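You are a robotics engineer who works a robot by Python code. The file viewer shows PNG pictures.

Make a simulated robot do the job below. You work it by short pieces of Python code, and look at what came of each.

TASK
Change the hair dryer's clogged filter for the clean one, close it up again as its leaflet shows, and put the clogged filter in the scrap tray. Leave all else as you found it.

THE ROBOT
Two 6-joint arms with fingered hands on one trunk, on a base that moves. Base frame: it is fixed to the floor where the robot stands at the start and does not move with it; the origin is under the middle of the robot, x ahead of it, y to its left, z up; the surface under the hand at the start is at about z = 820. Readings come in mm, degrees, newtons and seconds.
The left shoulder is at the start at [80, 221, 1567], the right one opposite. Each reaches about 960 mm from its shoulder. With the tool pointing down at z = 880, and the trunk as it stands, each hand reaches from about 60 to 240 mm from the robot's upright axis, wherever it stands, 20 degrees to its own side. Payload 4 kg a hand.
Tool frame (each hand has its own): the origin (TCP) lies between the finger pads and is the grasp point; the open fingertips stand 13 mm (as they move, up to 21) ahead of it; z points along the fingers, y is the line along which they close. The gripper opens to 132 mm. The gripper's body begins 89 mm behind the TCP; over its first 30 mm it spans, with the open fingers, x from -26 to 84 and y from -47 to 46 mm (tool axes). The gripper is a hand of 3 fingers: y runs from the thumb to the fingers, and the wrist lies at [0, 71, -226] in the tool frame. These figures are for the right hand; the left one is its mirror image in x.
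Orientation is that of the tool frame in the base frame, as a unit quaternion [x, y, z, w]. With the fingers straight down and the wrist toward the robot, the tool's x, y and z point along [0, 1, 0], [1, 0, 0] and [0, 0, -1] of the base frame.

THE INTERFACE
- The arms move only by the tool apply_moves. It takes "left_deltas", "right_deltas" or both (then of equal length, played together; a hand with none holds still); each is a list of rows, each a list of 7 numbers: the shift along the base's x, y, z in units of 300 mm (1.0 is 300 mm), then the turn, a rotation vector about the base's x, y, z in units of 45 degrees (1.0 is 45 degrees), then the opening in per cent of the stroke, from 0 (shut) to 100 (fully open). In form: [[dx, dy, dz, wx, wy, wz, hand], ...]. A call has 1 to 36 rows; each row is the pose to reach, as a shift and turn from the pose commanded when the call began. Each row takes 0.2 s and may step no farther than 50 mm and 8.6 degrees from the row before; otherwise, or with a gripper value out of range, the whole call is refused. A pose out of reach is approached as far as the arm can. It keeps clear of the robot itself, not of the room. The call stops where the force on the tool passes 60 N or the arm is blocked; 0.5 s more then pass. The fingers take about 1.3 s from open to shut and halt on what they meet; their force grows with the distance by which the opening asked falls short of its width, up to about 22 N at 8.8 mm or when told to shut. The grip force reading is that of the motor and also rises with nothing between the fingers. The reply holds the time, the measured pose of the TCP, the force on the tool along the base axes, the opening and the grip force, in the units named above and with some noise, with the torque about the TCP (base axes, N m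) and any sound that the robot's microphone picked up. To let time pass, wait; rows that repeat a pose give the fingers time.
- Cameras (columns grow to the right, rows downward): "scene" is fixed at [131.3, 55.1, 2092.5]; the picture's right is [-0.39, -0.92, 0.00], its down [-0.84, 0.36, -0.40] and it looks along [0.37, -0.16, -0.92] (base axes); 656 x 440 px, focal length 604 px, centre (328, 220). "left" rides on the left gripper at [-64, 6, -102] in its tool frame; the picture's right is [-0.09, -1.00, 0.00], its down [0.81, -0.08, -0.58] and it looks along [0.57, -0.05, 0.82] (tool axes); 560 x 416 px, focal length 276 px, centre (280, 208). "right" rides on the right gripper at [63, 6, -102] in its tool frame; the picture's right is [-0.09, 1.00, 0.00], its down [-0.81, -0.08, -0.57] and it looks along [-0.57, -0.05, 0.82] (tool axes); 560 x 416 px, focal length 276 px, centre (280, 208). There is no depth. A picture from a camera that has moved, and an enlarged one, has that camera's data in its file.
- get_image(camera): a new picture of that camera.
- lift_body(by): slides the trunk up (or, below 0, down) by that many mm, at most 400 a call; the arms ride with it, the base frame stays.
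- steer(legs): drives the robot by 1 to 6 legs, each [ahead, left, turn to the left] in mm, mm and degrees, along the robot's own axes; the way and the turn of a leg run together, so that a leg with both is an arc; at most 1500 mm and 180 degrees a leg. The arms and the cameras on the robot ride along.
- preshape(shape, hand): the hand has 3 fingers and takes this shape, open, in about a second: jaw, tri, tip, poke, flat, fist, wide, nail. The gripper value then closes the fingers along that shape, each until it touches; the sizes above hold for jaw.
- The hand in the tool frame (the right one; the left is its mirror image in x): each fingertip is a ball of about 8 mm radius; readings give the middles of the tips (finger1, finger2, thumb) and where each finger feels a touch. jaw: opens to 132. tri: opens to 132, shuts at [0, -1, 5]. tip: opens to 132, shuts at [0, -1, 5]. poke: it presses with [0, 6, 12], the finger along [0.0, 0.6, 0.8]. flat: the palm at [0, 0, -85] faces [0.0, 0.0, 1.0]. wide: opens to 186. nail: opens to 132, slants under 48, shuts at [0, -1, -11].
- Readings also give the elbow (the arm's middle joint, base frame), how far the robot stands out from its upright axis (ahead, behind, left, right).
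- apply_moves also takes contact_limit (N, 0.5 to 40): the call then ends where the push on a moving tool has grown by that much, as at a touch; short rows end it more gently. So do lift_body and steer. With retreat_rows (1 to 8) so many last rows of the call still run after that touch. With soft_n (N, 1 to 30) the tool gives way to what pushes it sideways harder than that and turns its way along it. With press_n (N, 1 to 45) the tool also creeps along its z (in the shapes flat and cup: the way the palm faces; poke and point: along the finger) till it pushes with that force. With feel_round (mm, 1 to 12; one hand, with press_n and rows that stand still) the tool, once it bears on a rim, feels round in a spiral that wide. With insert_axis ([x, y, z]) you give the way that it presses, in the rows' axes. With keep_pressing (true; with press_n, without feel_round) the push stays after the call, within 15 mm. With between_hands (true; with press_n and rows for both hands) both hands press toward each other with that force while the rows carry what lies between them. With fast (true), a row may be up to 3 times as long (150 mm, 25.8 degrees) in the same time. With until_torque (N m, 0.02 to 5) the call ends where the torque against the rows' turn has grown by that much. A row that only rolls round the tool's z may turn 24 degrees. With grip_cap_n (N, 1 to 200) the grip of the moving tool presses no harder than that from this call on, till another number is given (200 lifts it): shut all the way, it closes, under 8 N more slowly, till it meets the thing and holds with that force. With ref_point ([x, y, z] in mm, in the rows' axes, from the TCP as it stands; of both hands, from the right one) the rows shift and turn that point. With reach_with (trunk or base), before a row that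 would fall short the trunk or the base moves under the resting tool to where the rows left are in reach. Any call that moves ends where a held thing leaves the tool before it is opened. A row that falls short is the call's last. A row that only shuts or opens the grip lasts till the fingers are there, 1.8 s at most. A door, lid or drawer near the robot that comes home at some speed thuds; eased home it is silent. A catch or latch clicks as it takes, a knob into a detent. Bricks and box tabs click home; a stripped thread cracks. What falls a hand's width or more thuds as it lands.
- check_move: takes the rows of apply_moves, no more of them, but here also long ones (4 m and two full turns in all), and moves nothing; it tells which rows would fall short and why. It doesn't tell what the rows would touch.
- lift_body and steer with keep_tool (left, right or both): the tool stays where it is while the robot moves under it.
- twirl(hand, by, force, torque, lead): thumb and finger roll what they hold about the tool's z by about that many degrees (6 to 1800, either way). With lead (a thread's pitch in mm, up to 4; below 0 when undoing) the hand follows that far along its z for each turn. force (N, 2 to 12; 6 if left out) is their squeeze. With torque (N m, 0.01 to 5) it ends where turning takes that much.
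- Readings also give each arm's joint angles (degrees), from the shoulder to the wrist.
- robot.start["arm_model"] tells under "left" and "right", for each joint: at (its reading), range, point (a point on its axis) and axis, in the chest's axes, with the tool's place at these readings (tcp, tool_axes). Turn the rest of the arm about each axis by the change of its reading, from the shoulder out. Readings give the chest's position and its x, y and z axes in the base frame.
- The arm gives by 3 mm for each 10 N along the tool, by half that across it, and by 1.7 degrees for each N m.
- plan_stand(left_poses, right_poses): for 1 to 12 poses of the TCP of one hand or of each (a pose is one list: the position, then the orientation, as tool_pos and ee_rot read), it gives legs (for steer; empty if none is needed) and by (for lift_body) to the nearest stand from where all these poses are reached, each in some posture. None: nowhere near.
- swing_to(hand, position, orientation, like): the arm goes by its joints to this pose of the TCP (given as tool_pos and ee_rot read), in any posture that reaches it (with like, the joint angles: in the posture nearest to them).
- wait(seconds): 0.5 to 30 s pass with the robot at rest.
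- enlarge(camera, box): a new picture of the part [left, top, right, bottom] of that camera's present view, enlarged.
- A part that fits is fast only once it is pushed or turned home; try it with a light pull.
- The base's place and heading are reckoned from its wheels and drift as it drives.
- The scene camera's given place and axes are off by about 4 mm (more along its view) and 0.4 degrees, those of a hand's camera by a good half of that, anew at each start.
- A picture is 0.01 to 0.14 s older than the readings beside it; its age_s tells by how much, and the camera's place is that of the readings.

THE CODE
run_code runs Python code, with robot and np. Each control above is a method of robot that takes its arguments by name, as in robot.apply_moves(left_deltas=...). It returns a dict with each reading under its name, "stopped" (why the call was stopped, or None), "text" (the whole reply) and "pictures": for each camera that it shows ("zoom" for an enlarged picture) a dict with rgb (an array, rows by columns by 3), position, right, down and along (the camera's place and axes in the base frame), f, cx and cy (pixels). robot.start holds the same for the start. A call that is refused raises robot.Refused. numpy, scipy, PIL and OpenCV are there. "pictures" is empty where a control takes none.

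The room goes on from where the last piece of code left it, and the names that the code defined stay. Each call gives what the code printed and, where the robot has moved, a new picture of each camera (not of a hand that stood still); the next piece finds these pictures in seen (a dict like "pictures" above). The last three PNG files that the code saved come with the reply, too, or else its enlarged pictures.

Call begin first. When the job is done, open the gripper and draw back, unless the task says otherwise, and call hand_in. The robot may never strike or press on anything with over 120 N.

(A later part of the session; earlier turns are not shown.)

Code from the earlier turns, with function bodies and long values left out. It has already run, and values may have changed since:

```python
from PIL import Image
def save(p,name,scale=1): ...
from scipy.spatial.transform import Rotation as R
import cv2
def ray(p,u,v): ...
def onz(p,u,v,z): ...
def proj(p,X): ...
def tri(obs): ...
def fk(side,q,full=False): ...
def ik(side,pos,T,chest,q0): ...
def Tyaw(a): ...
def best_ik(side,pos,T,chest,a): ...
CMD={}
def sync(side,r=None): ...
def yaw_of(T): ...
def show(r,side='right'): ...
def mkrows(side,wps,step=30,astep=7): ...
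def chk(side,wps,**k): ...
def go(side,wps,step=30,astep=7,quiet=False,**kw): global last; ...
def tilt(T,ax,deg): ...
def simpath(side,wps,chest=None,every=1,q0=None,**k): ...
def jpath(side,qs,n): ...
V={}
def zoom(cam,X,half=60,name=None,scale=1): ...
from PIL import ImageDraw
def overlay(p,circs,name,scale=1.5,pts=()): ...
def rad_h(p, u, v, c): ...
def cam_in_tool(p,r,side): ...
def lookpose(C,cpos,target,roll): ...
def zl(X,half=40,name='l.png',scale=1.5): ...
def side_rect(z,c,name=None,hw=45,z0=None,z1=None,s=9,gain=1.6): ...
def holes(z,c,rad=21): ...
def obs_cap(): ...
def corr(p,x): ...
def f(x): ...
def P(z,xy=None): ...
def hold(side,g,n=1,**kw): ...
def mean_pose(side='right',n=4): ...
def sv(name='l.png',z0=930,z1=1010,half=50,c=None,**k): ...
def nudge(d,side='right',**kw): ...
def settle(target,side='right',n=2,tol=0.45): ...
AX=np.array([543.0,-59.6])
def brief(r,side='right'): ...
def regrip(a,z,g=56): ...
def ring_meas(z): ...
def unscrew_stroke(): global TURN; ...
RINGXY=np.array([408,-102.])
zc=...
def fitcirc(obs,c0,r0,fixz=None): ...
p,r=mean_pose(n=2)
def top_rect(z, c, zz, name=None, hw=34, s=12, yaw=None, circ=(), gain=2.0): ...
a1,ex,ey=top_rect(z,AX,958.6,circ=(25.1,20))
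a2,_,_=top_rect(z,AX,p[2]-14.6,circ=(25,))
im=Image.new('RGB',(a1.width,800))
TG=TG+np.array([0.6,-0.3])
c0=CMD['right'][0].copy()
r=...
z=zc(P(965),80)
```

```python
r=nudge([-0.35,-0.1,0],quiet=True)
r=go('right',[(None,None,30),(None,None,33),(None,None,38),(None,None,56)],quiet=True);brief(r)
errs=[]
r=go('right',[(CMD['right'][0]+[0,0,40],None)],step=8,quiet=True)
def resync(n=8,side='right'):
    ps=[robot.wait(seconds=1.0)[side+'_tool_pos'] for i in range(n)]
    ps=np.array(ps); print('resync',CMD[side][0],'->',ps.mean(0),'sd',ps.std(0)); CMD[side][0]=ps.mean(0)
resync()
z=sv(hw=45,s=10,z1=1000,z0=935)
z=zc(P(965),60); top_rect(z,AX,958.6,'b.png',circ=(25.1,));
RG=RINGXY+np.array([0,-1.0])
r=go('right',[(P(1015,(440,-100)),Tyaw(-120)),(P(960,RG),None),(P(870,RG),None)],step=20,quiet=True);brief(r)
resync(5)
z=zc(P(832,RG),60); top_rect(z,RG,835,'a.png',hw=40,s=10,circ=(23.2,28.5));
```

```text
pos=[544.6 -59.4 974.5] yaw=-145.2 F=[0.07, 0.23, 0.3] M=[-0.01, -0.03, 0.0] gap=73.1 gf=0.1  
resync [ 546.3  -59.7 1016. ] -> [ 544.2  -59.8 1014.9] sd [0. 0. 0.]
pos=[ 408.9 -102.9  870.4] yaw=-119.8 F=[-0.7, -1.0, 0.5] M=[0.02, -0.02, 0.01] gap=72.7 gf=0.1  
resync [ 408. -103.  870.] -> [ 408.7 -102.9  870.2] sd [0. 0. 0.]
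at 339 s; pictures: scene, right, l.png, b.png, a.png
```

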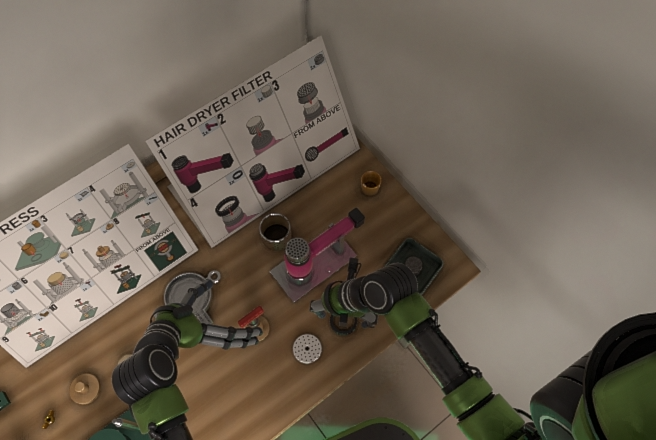

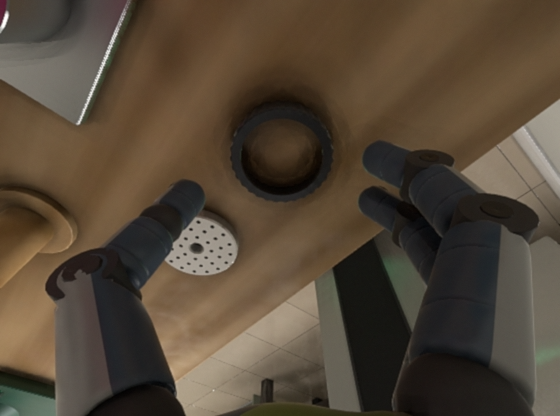

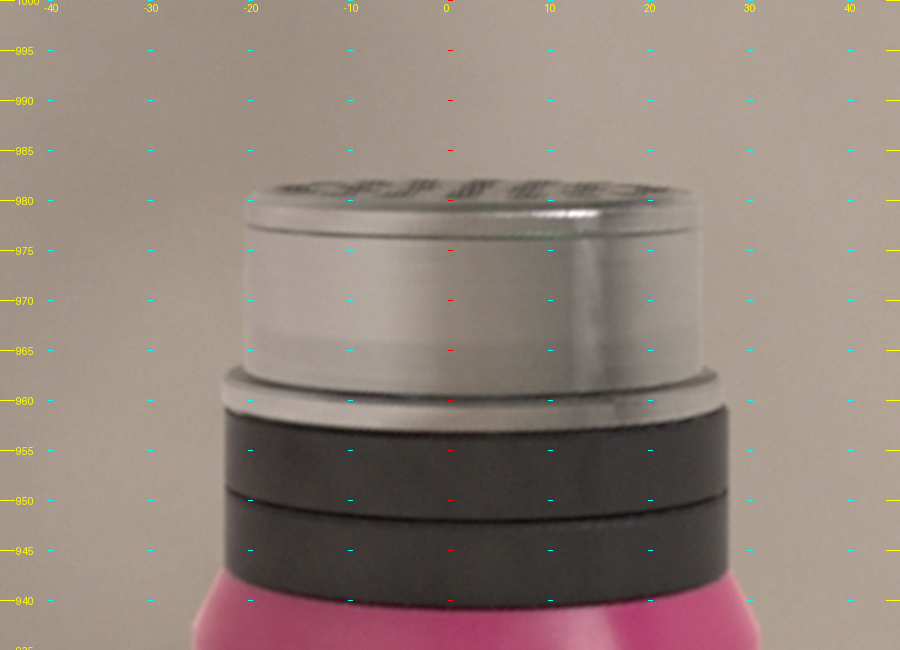

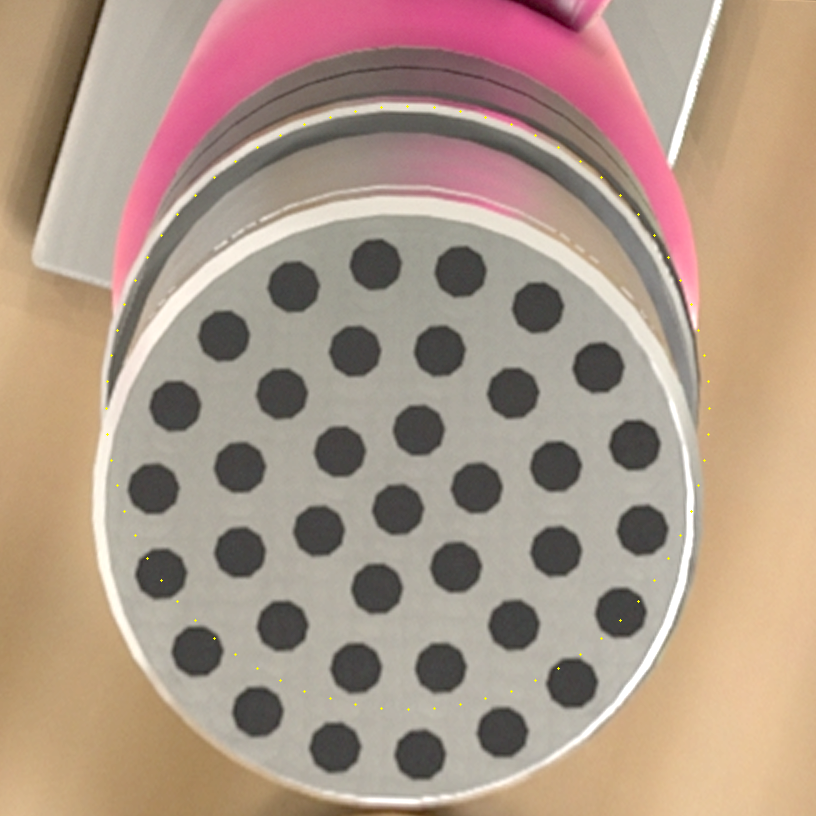

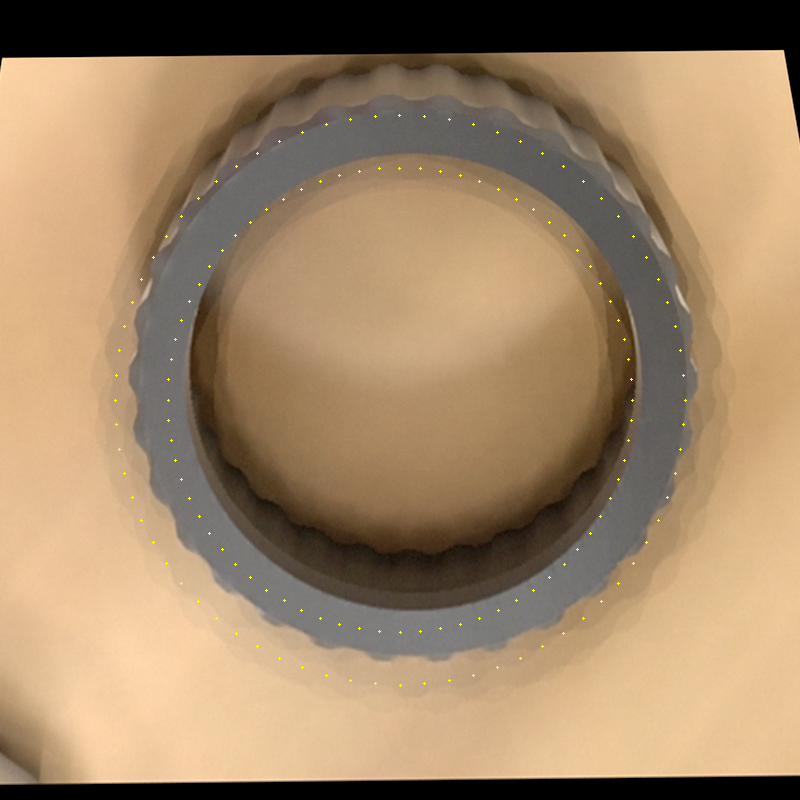

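```python
RG=np.array([408.5,-104.5])
r=go('right',[(P(835.3,RG),None)],step=3,contact_limit=3,quiet=True);brief(r)
r=hold('right',0,4,grip_cap_n=15,quiet=True);brief(r);print(r['right_fingertips'],r.get('right_touch'))
r=go('right',[(CMD['right'][0]+[0,0,20],None)],step=4,quiet=True);brief(r)
r=go('right',[(P(1020,RG),None)],step=15,quiet=True)
r=go('right',[(P(1020),Tyaw(-145)),(P(999),None)],step=10,quiet=True);brief(r);print(r['right_fingertips'],r.get('right_touch'))
robot.wait(seconds=0.5)
z=sv(hw=45,s=10,z1=1010,z0=945)
z=zc(P(985),75); V['r1']=z
zt=r['right_tool_pos'][2]
a1,ex,ey=top_rect(z,AX,979.5,circ=(21.5,),hw=36,s=10); a2,_,_=top_rect(z,AX,zt,circ=(23.2,28.5),hw=36,s=10)
im=Image.new('RGB',(a1.width*2,a1.height)); im.paste(a1,(0,0)); im.paste(a2,(a1.width,0)); im.save('a.png')
```

```text
pos=[ 407.5 -104.6  834.8] yaw=-119.8 F=[-0.7, 0.2, -0.1] M=[0.02, -0.01, -0.01] gap=72.7 gf=0.0  
pos=[ 407.6 -104.5  834.6] yaw=-119.8 F=[-0.18, 0.12, 0.2] M=[0.02, 0.04, 0.03] gap=50.5 gf=15.0  
[[11.6, 33.1, 4.7], [-12.3, 33.8, 5.2], [0.1, -32.9, 4.2]] [[9.1, 28.8, 5.2], [-10.3, 29.0, 5.1], [-0.5, -26.7, 4.3]]
pos=[ 407.6 -104.4  856.2] yaw=-119.8 F=[0.4, -0.7, -0.4] M=[-0.01, -0.01, -0.02] gap=50.5 gf=15.4  
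pos=[542.5 -60.8 999.3] yaw=-144.8 F=[0.0, 0.1, -0.5] M=[-0.01, 0.02, 0.02] gap=50.6 gf=15.4  
[[11.6, 33.1, 4.7], [-12.7, 32.7, 4.5], [-0.1, -34.1, 3.6]] [[9.4, 29.9, 5.7], [-10.4, 28.2, 5.8], [0.2, -28.7, 4.2]]
at 352 s; pictures: scene, right, l.png, a.png
```

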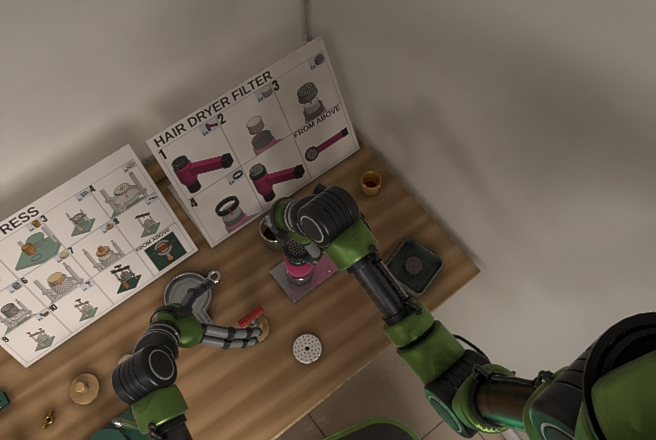

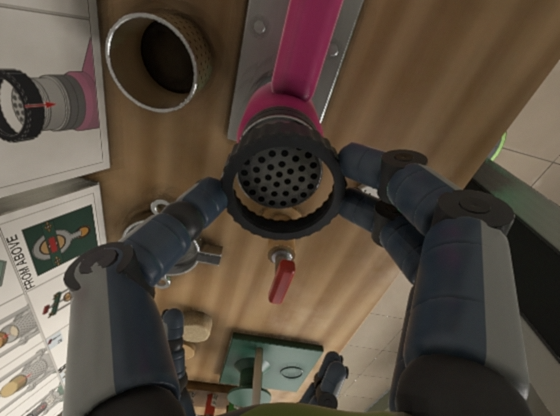

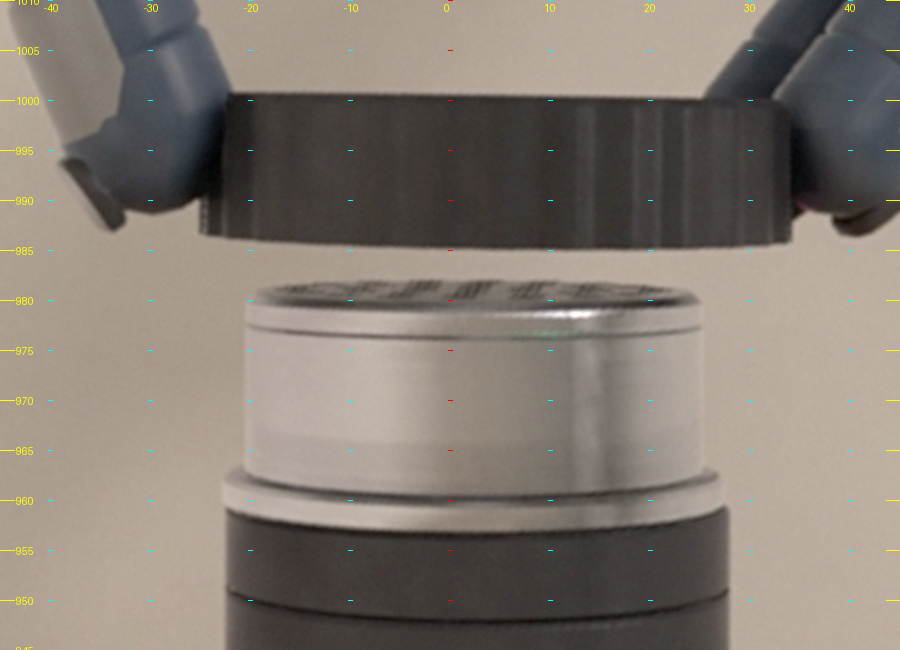

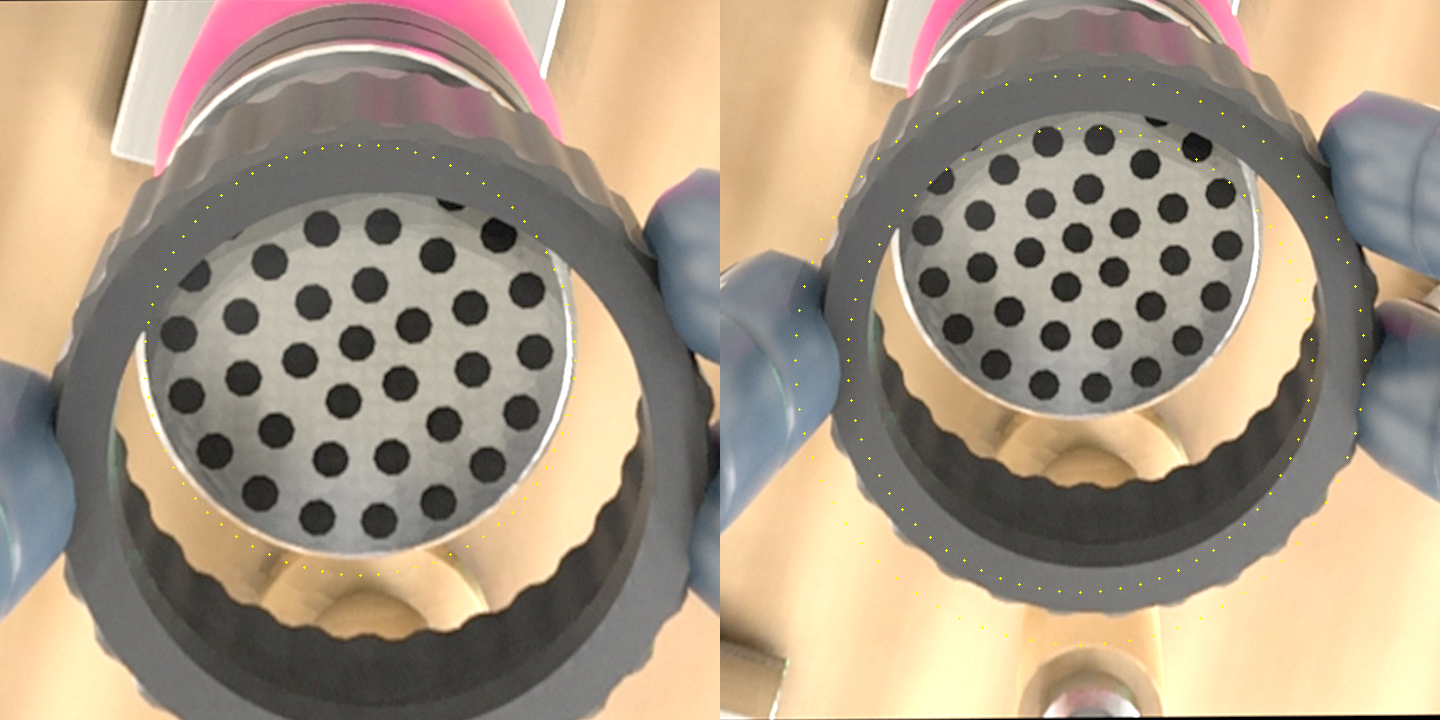

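```python
AXc=AX+np.array([0.43,0.8]); OFF=1.3
def RP(z,a): return (P(z,AXc-OFF*np.array([np.cos(np.radians(a)),np.sin(np.radians(a))])),Tyaw(a))
r=go('right',[RP(996,-145)],step=1,quiet=True);brief(r)
r=go('right',[RP(985,-145)],step=0.7,contact_limit=2.5,quiet=True);brief(r)
z=sv(hw=45,s=10,z1=1000,z0=935,name='b.png')
z=zc(P(980),75); zt=r['right_tool_pos'][2]
a1,ex,ey=top_rect(z,AX,979.5,circ=(21.5,),hw=36,s=10); a2,_,_=top_rect(z,AX,zt,circ=(23.2,28.5),hw=36,s=10)
im=Image.new('RGB',(a1.width*2,a1.height)); im.paste(a1,(0,0)); im.paste(a2,(a1.width,0)); im.save('a.png')
```

```text
pos=[542.7 -59.6 997.1] yaw=-144.8 F=[-0.3, 0.3, 0.0] M=[-0.02, -0.04, 0.0] gap=50.6 gf=14.7  
pos=[545.  -58.9 985.1] yaw=-144.8 F=[0.0, -0.2, -0.1] M=[0.02, -0.01, 0.0] gap=50.6 gf=15.2
at 357 s; pictures: scene, right, b.png, a.png
```

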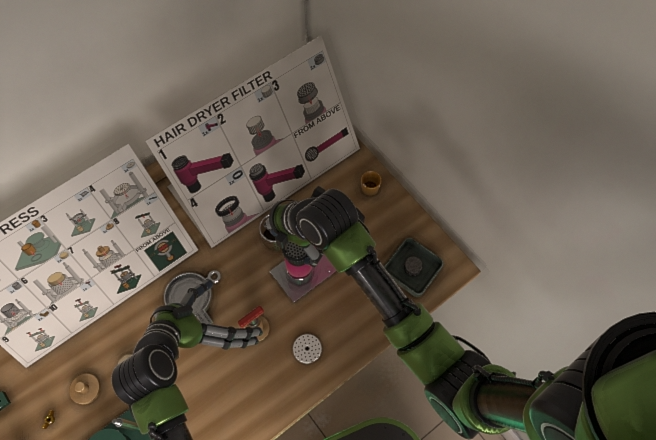

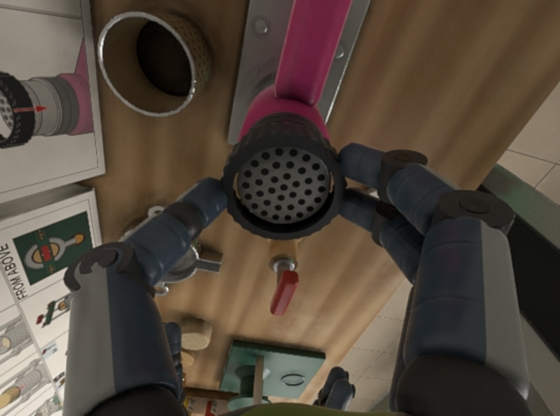

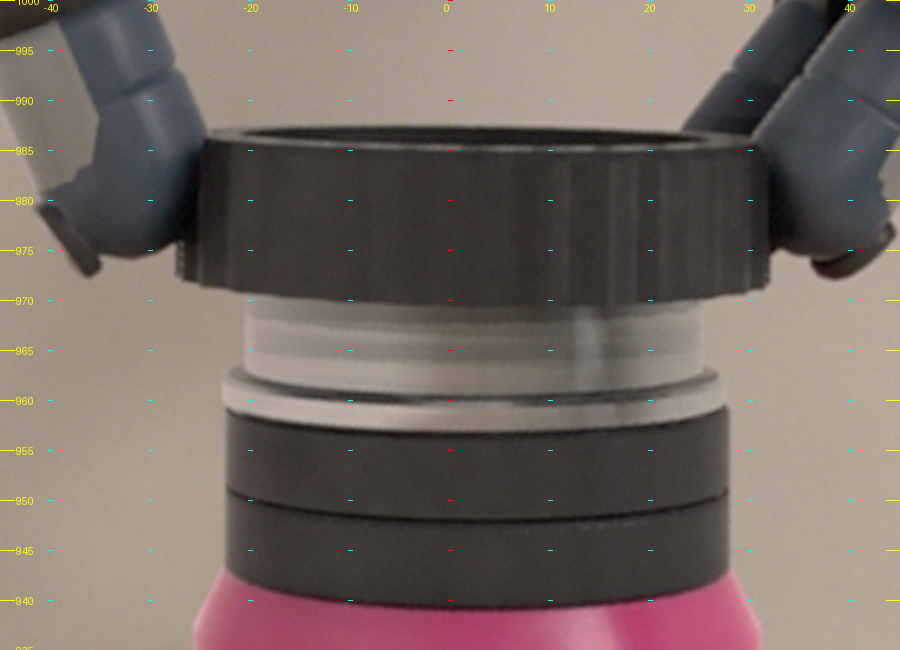

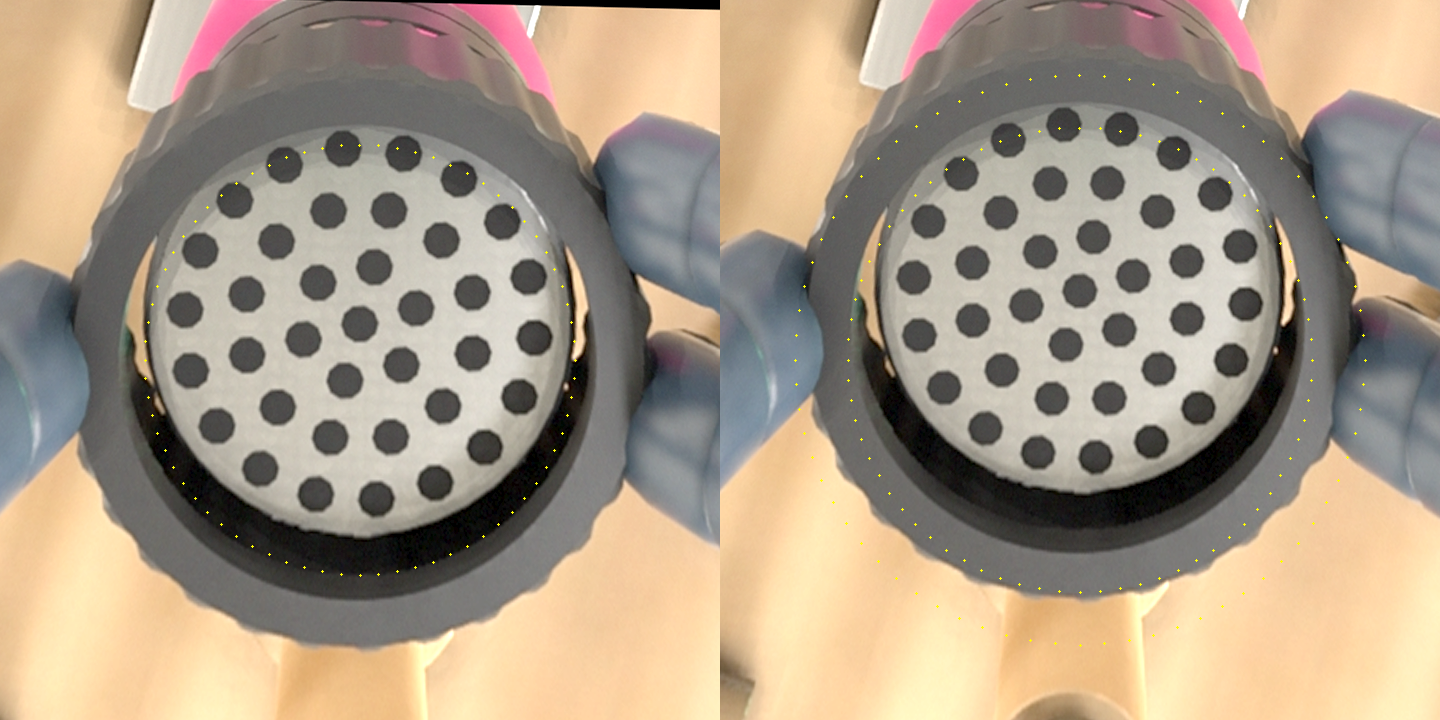

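```python
AXc=AXc+np.array([-0.2,-0.25])
r=go('right',[RP(975,-145)],step=0.6,contact_limit=2.5,quiet=True);brief(r)
if not r['stopped']:
    r=go('right',[RP(972.5,-145)],step=0.5,contact_limit=2.5,quiet=True);brief(r)
if not r['stopped']:
    for zz in (971.7,971,970.3,969.6,968.9):
        r=go('right',[RP(zz,-145),(None,None),(None,None),(None,None)],quiet=True);print(zz,end=' ');brief(r)
        if r['right_mean force'][2]>1.5: break
z=sv(hw=45,s=10,z1=1000,z0=935); ring_meas(z)
```

```text
pos=[544.8 -58.7 975.6] yaw=-144.8 F=[-0.1, 0.0, 0.2] M=[0.02, -0.02, 0.01] gap=50.6 gf=15.2  
pos=[543.5 -58.8 974.2] yaw=-144.8 F=[0.4, -0.6, -0.3] M=[0.02, -0.02, -0.01] gap=50.6 gf=15.3  
971.7 pos=[544.5 -59.4 971.6] yaw=-144.8 F=[0.03, -0.57, -0.12] M=[-0.02, -0.01, -0.01] gap=50.6 gf=15.3  
971 pos=[543.9 -58.7 971.7] yaw=-144.8 F=[0.29, -0.86, -0.62] M=[-0.03, -0.01, -0.01] gap=50.6 gf=15.1  
970.3 pos=[544.3 -58.9 971.4] yaw=-144.8 F=[0.27, -0.67, 0.88] M=[-0.06, 0.07, 0.01] gap=50.6 gf=15.2  
969.6 pos=[544.3 -59.  971.3] yaw=-144.8 F=[0.17, -0.18, 1.26] M=[-0.02, 0.07, 0.02] gap=50.6 gf=14.3  
968.9 pos=[544.2 -59.1 971. ] yaw=-144.8 F=[0.62, -0.01, 3.13] M=[-0.02, 0.06, 0.01] gap=50.6 gf=15.2  
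cx=2.8 pink=938.9 ringtop=[971.8 980. ] rel=37.00
at 366 s; pictures: scene, right, l.png
```

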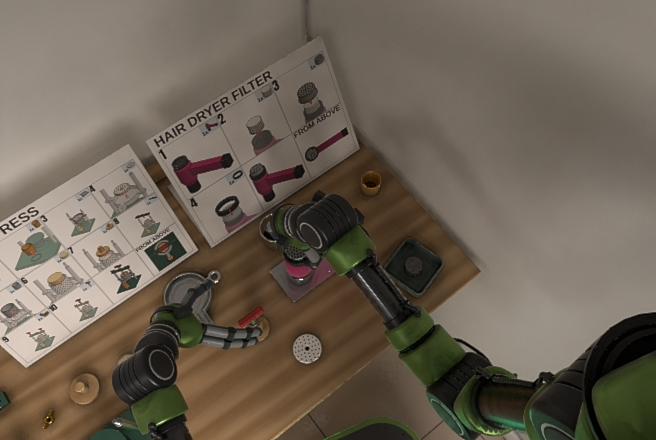

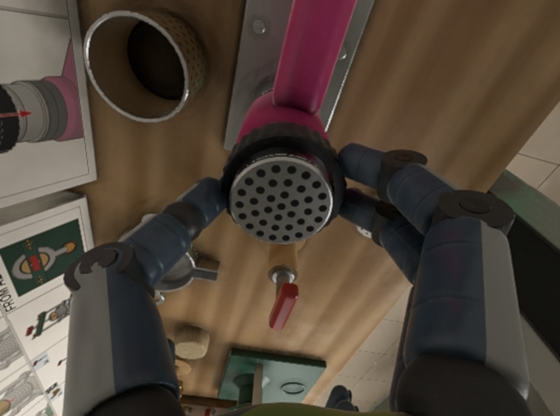

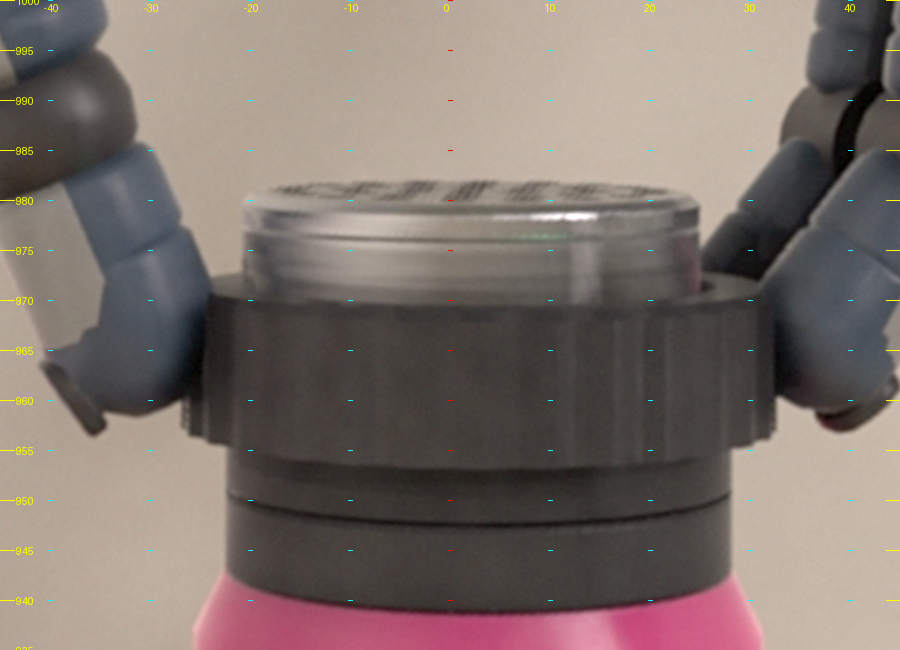

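```python
def arc(z0,z1,a0,a1,n): return [RP(z0+(z1-z0)*i/n,a0+(a1-a0)*i/n) for i in range(1,n+1)]
H=[(None,None)]*3
r=go('right',arc(969.5,969.5,-145,-70,14)+H,until_torque=0.3,quiet=True);brief(r)
for (z0,z1,a0,a1) in [(969.3,968.9,-70,-96),(968.9,968.7,-96,-122),(968.7,968.5,-122,-148)]:
    r=go('right',arc(z0,z1,a0,a1,7)+H,until_torque=0.25,quiet=True);brief(r)
    if r['stopped']: break
print(r['text'][-400:])
z=sv(hw=45,s=10,z1=1000,z0=935); ring_meas(z)
```

```text
pos=[542.7 -58.  969.7] yaw=-137.0 F=[0.5, 1.9, 0.8] M=[0.01, 0.02, 0.03] gap=50.4 gf=15.1 stopped in row 4 (right hand): the torque grew by the amount asked; the commanded pose is  
pos=[541.5 -57.2 971.7] yaw=-132.5 F=[-1.0, 2.4, 0.1] M=[-0.06, 0.04, 0.03] gap=50.3 gf=14.8 stopped in row 3 (right hand): the torque grew by the amount asked; the commanded pose is  
w a turn about the tool's z of: [20.0, -80.0]
trunk travel left (down, up): [-752.0, 88.0]
robot x, y, heading: [-0.3, 2.0, 0.0]
stands out: [610.0, 290.0, 311.0, 308.0]
chest position: [3.5, 0.1, 1499.5]
chest axes: [[1.0, 0.0001, -0.0017], [-0.0001, 1.0, -0.0006], [0.0017, 0.0006, 1.0]]
stopped in row 3 (right hand): the torque grew by the amount asked; the commanded pose is now the measured one
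cx=2.6 pink=939.3 ringtop=[976.2 982.6] rel=40.10
at 368 s; pictures: scene, right, l.png
```

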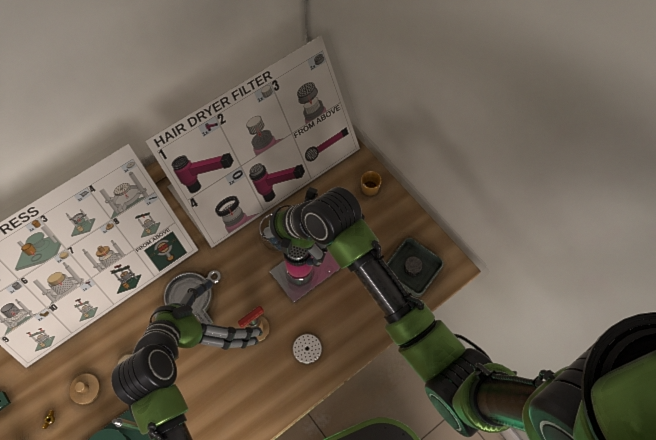

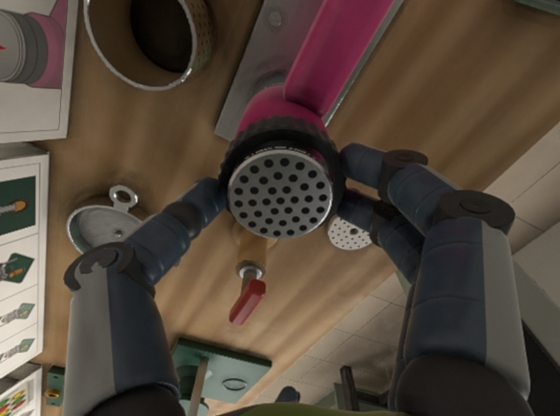

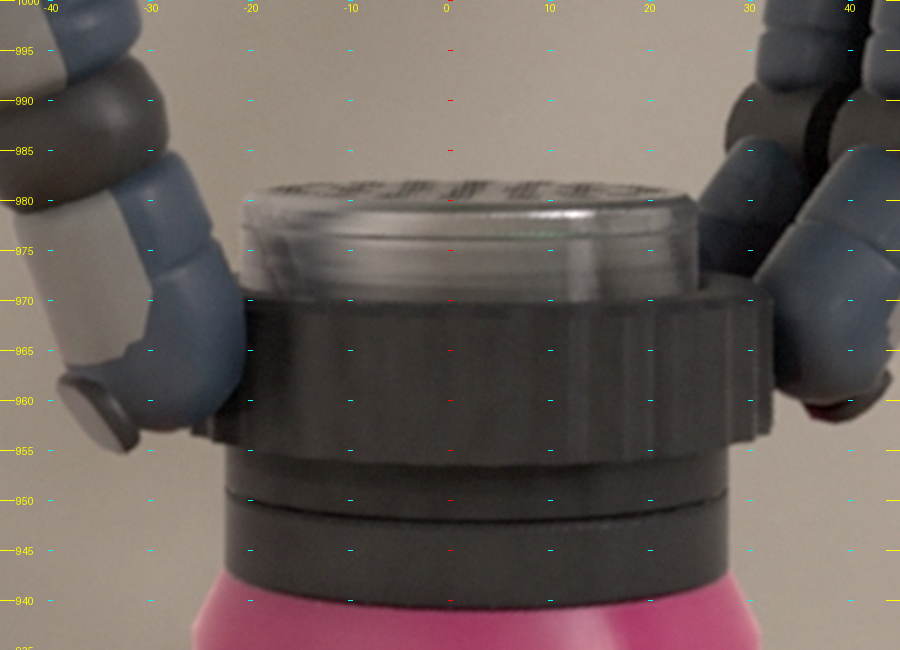

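```python
print(CMD['right'][0],yaw_of(CMD['right'][1]))
CMD['right'][0]=np.array([542.6,-58.0,970.5])
for a in (-134,-136,-139,-143,-148):
    r=go('right',[(RP(969.8,a)[0],Tyaw(a))]+H,astep=1.5,quiet=True);brief(r)
    if abs(r['right_torque'][2])>0.25: break
z=sv(hw=45,s=10,z1=1000,z0=935)
```

```text
[541.5 -57.2 971.7] -132.45353652334157
pos=[542.6 -57.7 971.1] yaw=-134.0 F=[-2.29, 3.1, 1.77] M=[0.02, 0.03, 0.04] gap=50.3 gf=15.0  
pos=[543.  -57.5 971.1] yaw=-136.1 F=[-2.85, 2.37, 1.76] M=[-0.06, 0.07, 0.01] gap=50.3 gf=14.7  
pos=[542.6 -57.7 969.2] yaw=-138.7 F=[-2.66, 2.5, 1.84] M=[-0.01, 0.08, 0.01] gap=50.3 gf=14.8  
pos=[542.3 -57.8 969.2] yaw=-143.0 F=[-2.2, 3.06, 0.87] M=[-0.02, 0.08, 0.01] gap=50.3 gf=15.6  
pos=[543.  -57.8 969.2] yaw=-147.6 F=[-2.32, 4.16, 0.82] M=[-0.02, 0.07, 0.03] gap=50.3 gf=15.2
at 374 s; pictures: scene, right, l.png
```

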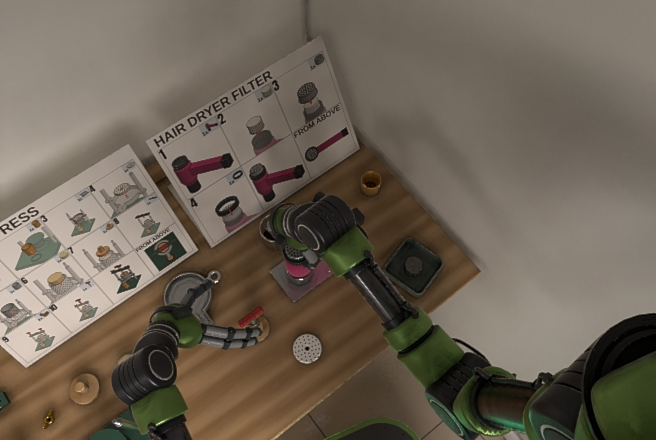

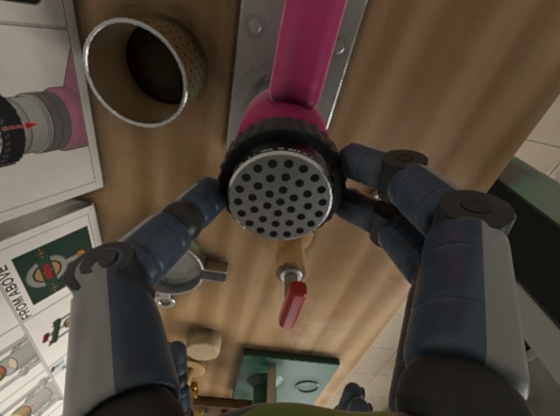

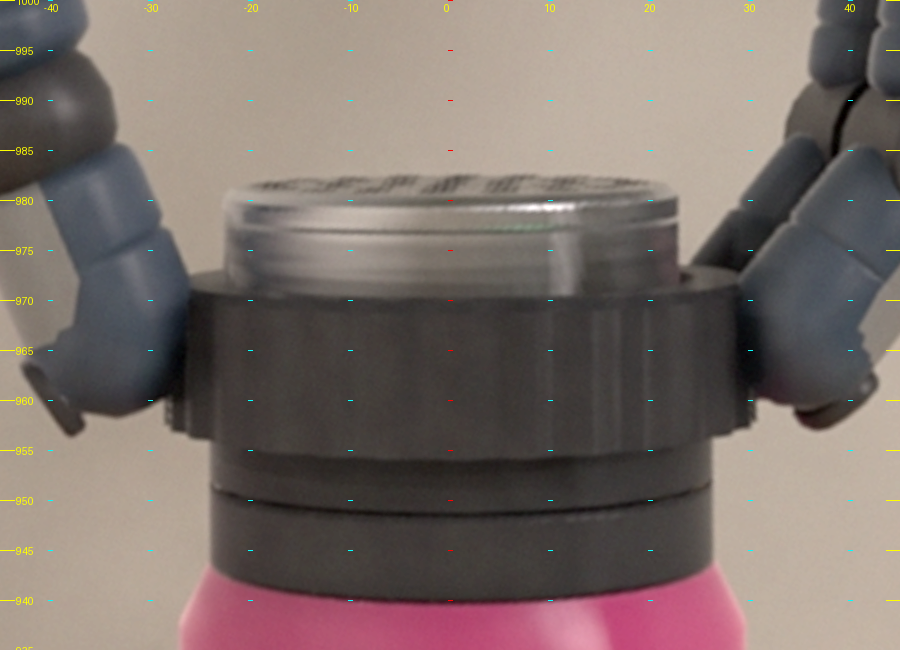

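```python
r=go('right',[(CMD['right'][0]+[-1.0,1.5,0],None)]+H,quiet=True);brief(r)
print(CMD['right'][0],r['right_touch'])
CMD['right'][0]=np.array([543.8,-58.5,970.0])
r=go('right',[(None,None,42),(None,None,46),(None,None,56)],quiet=True);brief(r)
z=sv(hw=45,s=10,z1=1000,z0=935,name='a.png'); ring_meas(z)
AXc=AX.copy(); OFF=0.5
r=go('right',[RP(968.5,-70)],astep=8,quiet=True);brief(r)
r=hold('right',0,3,grip_cap_n=15,quiet=True);brief(r);print(r['right_touch'])
for (z0,z1,a0,a1) in [(967.8,967.7,-70,-75),(967.7,967.6,-75,-85),(967.6,967.4,-85,-105),(967.4,967.2,-105,-125),(967.2,967.0,-125,-148)]:
    r=go('right',arc(z0,z1,a0,a1,int(abs(a1-a0)/2.5))+H,until_torque=0.45,quiet=True);brief(r)
    if r['stopped'] or abs(r['right_torque'][2])>0.25: break
z=sv(hw=45,s=10,z1=1000,z0=935)
```

```text
pos=[542.5 -57.6 969.1] yaw=-147.7 F=[-1.33, 1.95, 1.03] M=[-0.02, 0.05, 0.02] gap=50.3 gf=14.7  
[543.3 -56.9 969.8] [[9.5, 29.0, 4.6], [-9.8, 26.2, 5.1], [-1.1, -27.7, 3.8]]
pos=[542.4 -57.2 970.6] yaw=-147.9 F=[-0.93, 0.47, 0.53] M=[-0.01, 0.02, -0.01] gap=72.9 gf=0.0  
cx=2.4 pink=945.0 ringtop=[971.9 972.5] rel=27.20
pos=[542.4 -57.5 967.7] yaw=-70.1 F=[0.0, -0.2, 0.5] M=[-0.01, -0.02, -0.03] gap=73.3 gf=0.1  
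pos=[542.  -58.  967.7] yaw=-70.2 F=[0.1, -0.44, 0.08] M=[-0.07, 0.01, 0.01] gap=50.6 gf=15.2  
[[10.4, 28.9, 5.5], [-9.4, 30.5, 4.8], [-0.6, -27.8, 4.4]]
pos=[541.9 -57.7 967.4] yaw=-74.7 F=[0.3, -0.21, 0.93] M=[-0.02, -0.05, 0.01] gap=50.6 gf=15.2  
pos=[542.3 -57.6 967.4] yaw=-85.0 F=[0.79, -0.4, 1.66] M=[-0.08, 0.01, 0.0] gap=50.6 gf=14.8  
pos=[542.5 -58.  966.6] yaw=-105.1 F=[1.39, -0.37, 2.17] M=[0.01, 0.0, 0.01] gap=50.7 gf=14.5  
pos=[542.9 -58.1 966.5] yaw=-125.0 F=[1.11, -0.69, 2.0] M=[-0.02, -0.01, 0.02] gap=50.7 gf=15.2  
pos=[543.  -59.7 966.5] yaw=-147.6 F=[1.3, -0.66, 1.96] M=[0.0, -0.03, 0.05] gap=50.7 gf=15.6
at 391 s; pictures: scene, right, a.png, l.png
```

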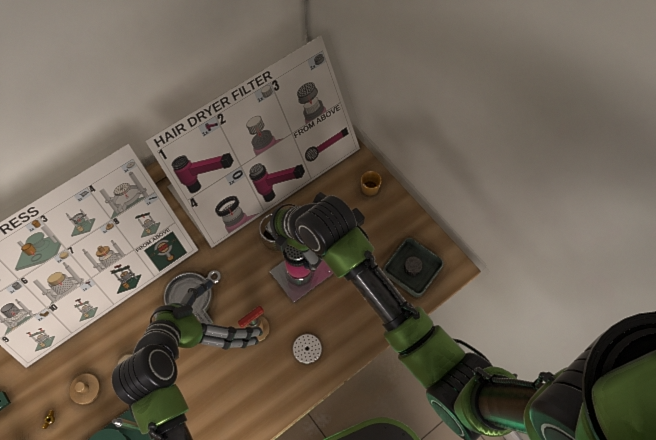

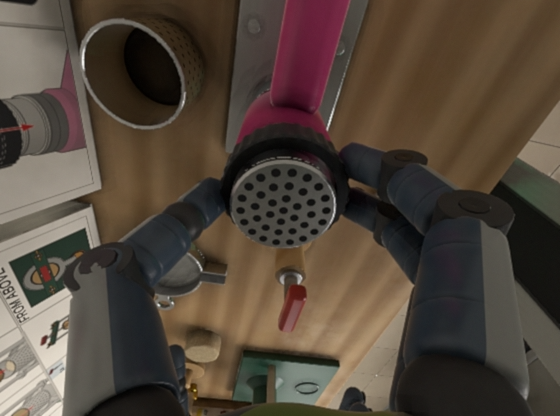

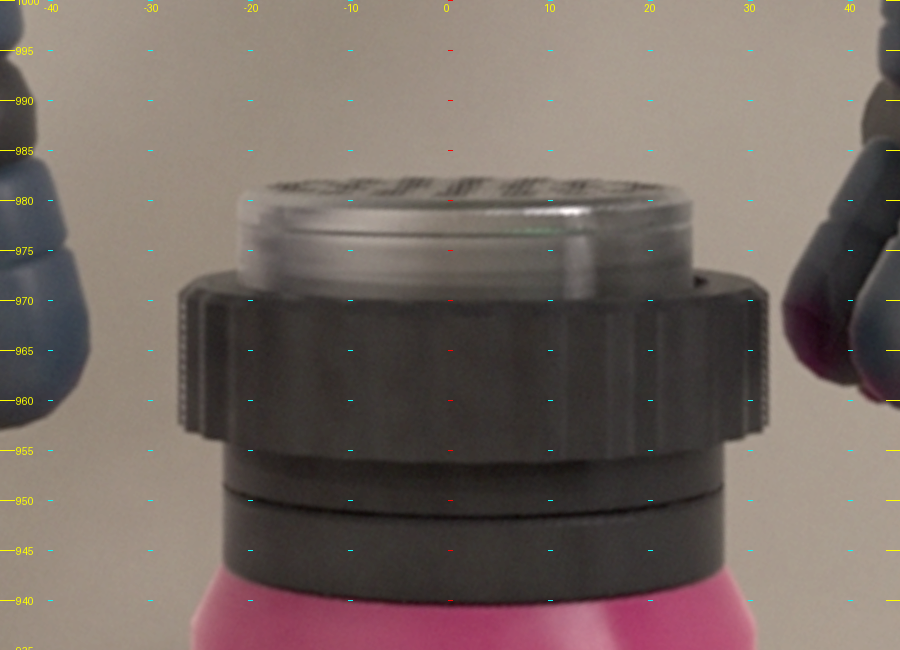

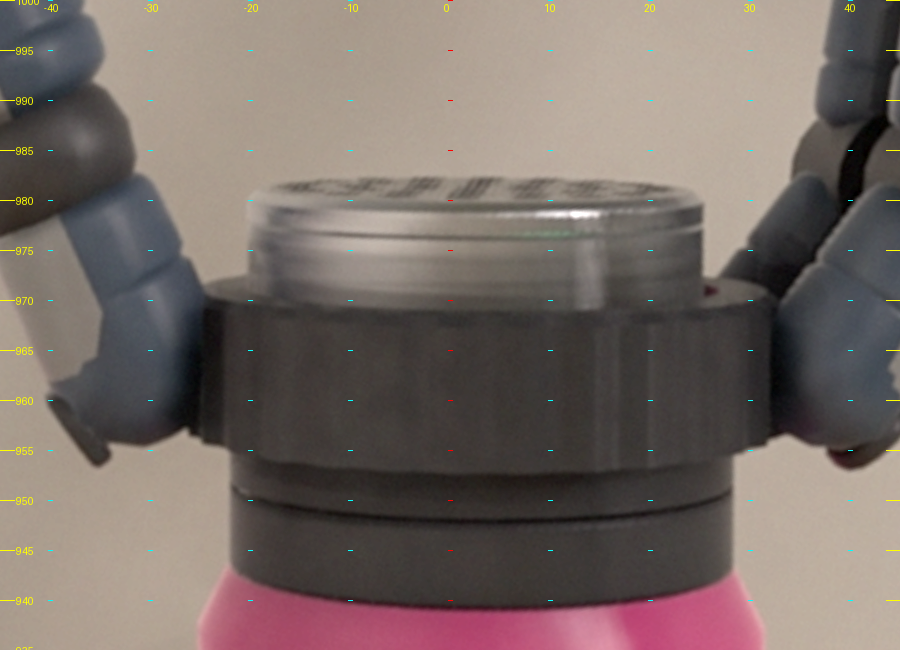

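```python
DOWN=78; OFF=0.8
def ring_meas2(z):
    im=np.asarray(side_rect(z,P(965),None,hw=45,z0=925,z1=1005,s=10,gain=1.0)).astype(float)
    red=(im[:,:,0]-im[:,:,1])/(im[:,:,0]+im[:,:,1]+1); g=im.mean(2)
    row=int((1005-936)*10); xs=np.where(red[row-3:row+3].mean(0)[60:-60]>0.17)[0]+60; cx=(xs.min()+xs.max())/2
    col=red[:,int(cx)-25:int(cx)-8].mean(1); i0=int((1005-944)*10); th=(col[row]+col[i0+10])/2; zp=1005-(i0+np.argmax(col[i0:]>th))/10
    c=np.median(g[:,int(cx+262)-8:int(cx+262)+8],axis=1); bg=np.median(c[250:280]); i=int((1005-962)*10); dk=c[i]
    while c[i]<(bg+dk)/2 and i>0: i-=1
    print(f'cx={cx/10-45:.1f} pink={zp:.1f} ringtop={1005-i/10:.1f} rel={1005-i/10-zp:.2f}'); return 1005-i/10-zp
REL0=ring_meas2(V['L0'])
def screw_stroke(lim=0.45):
    global DOWN
    z0=968.2-DOWN/120
    r=go('right',[RP(z0,-70)],astep=8,quiet=True)
    r=hold('right',0,3,grip_cap_n=15,quiet=True)
    r=go('right',arc(z0-0.2,z0-0.85,-70,-148,22)+H,until_torque=lim,quiet=True);brief(r)
    DOWN+=-70-yaw_of(R.from_quat(r['right_ee_rot']).as_matrix())
    return r
def rel_meas():
    go('right',[(None,None,42),(None,None,56)],quiet=True); z=sv(hw=45,s=10,z1=1000,z0=935); print('DOWN',round(DOWN),end=' '); return ring_meas2(z)
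rel_meas()
for i in range(6):
    r=screw_stroke()
    rel=rel_meas()
    if r['stopped']: break
```

```text
cx=2.5 pink=938.9 ringtop=966.2 rel=27.30
DOWN 78 cx=2.7 pink=939.7 ringtop=971.8 rel=32.10
pos=[543.  -57.8 966.5] yaw=-148.1 F=[1.0, -0.97, 0.3] M=[-0.03, -0.05, -0.02] gap=50.8 gf=14.8  
DOWN 156 cx=2.8 pink=939.6 ringtop=971.0 rel=31.40
pos=[544.  -57.9 966. ] yaw=-147.9 F=[0.8, -1.06, 0.5] M=[-0.01, 0.03, 0.02] gap=50.9 gf=15.6  
DOWN 234 cx=2.8 pink=939.5 ringtop=970.4 rel=30.90
pos=[542.1 -58.1 965.6] yaw=-147.9 F=[1.13, -0.51, 0.24] M=[-0.01, -0.01, 0.03] gap=50.7 gf=14.6  
DOWN 312 cx=2.9 pink=939.5 ringtop=969.8 rel=30.30
pos=[543.1 -58.5 963.4] yaw=-148.1 F=[0.68, -1.01, 0.18] M=[0.0, 0.07, 0.01] gap=51.3 gf=15.1  
DOWN 390 cx=2.6 pink=939.5 ringtop=969.1 rel=29.60
pos=[543.8 -58.8 964.8] yaw=-148.1 F=[0.55, -0.31, 0.64] M=[-0.02, 0.09, -0.02] gap=50.3 gf=14.6  
DOWN 468 cx=2.6 pink=939.5 ringtop=968.6 rel=29.10
pos=[543.4 -58.9 962.5] yaw=-148.0 F=[0.68, 0.26, 0.31] M=[-0.04, 0.02, 0.01] gap=51.3 gf=14.9  
DOWN 546 cx=2.2 pink=940.0 ringtop=967.9 rel=27.90
at 457 s; pictures: scene, right, l.png
```

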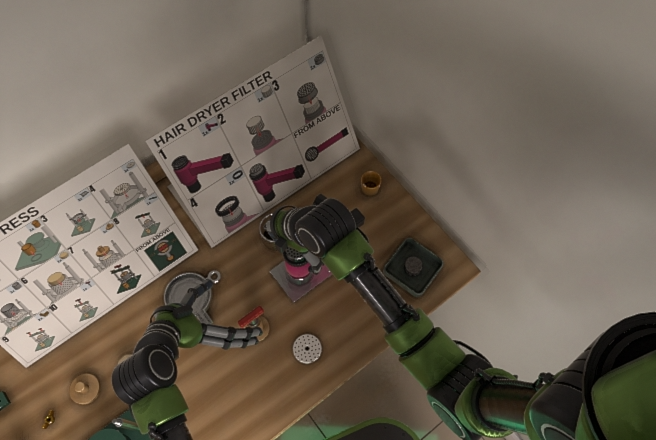

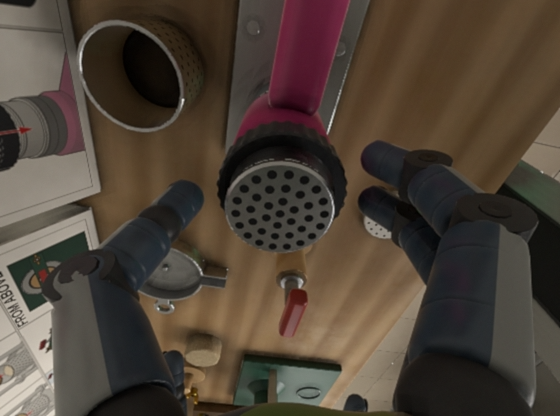

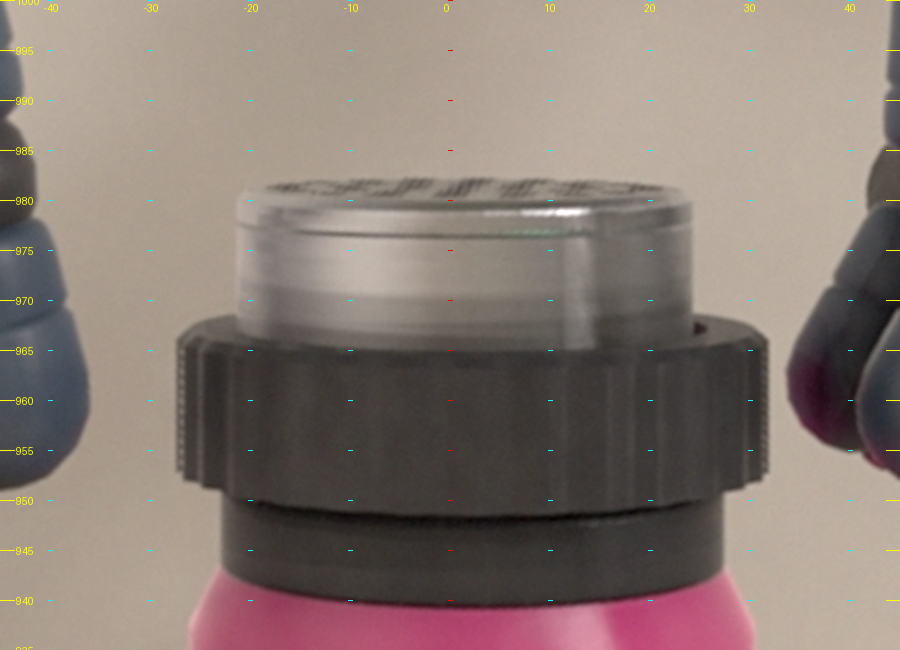

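```python
r=screw_stroke(0.35); rel_meas()
def torque_mean(n=4):
    return np.mean([robot.wait(seconds=0.5)['right_torque'] for i in range(n)],0)
def fine_stroke(stepdeg=6,lim=0.12):
    global DOWN
    z0=968.2-DOWN/120
    go('right',[RP(z0,-70)],astep=8,quiet=True)
    hold('right',0,3,grip_cap_n=15,quiet=True)
    a=-70
    while a>-147:
        a2=max(a-stepdeg,-148)
        r=go('right',arc(z0-0.2+(a+70)/120,z0-0.2+(a2+70)/120,a,a2,3)+H,until_torque=0.35,quiet=True)
        DOWN+=a-a2; a=a2; print(round(DOWN),end=' ');brief(r)
        if r['stopped'] or r['right_torque'][2]>lim: return True
    return False
if not r['stopped']:
    hit=fine_stroke(8)
    print('hit',hit)
    if not hit: rel_meas()
```

```text
pos=[542.5 -59.  962.6] yaw=-148.2 F=[0.98, -0.46, 0.7] M=[0.01, -0.05, 0.03] gap=51.0 gf=14.7  
DOWN 624 cx=2.7 pink=939.6 ringtop=967.3 rel=27.70
632 pos=[541.8 -58.  961.2] yaw=-77.9 F=[0.34, 0.18, -0.01] M=[-0.02, 0.03, 0.07] gap=51.6 gf=14.5  
640 pos=[541.6 -58.2 961.2] yaw=-86.0 F=[0.95, 0.27, 0.03] M=[-0.03, -0.03, 0.01] gap=51.6 gf=15.1  
648 pos=[542.1 -57.9 961. ] yaw=-93.8 F=[1.26, -0.63, 0.04] M=[-0.04, -0.03, 0.01] gap=51.6 gf=14.8  
656 pos=[542.2 -58.1 960.9] yaw=-101.9 F=[0.89, -0.44, -0.14] M=[0.02, -0.01, 0.05] gap=51.7 gf=15.5  
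664 pos=[542.5 -58.2 962.1] yaw=-109.8 F=[0.54, -0.83, -0.12] M=[-0.04, -0.01, 0.05] gap=51.7 gf=14.9  
672 pos=[542.4 -58.6 962. ] yaw=-118.0 F=[0.72, -0.92, 0.08] M=[-0.03, -0.02, 0.06] gap=51.7 gf=15.1  
680 pos=[543.  -58.  961.9] yaw=-125.9 F=[0.81, -1.1, 0.19] M=[-0.07, 0.02, 0.01] gap=51.7 gf=14.7  
688 pos=[542.8 -58.5 961.9] yaw=-133.7 F=[0.62, -1.17, 0.17] M=[-0.02, 0.02, 0.03] gap=51.7 gf=15.3  
696 pos=[542.3 -58.6 961.9] yaw=-141.8 F=[1.54, -0.75, -0.19] M=[-0.03, -0.03, 0.05] gap=51.7 gf=15.4  
702 pos=[542.6 -58.5 961.8] yaw=-148.2 F=[1.33, -0.68, 0.22] M=[-0.01, 0.03, 0.07] gap=51.7 gf=15.2  
hit False
DOWN 702 cx=3.0 pink=939.4 ringtop=966.6 rel=27.20
at 486 s; pictures: scene, l.png
```

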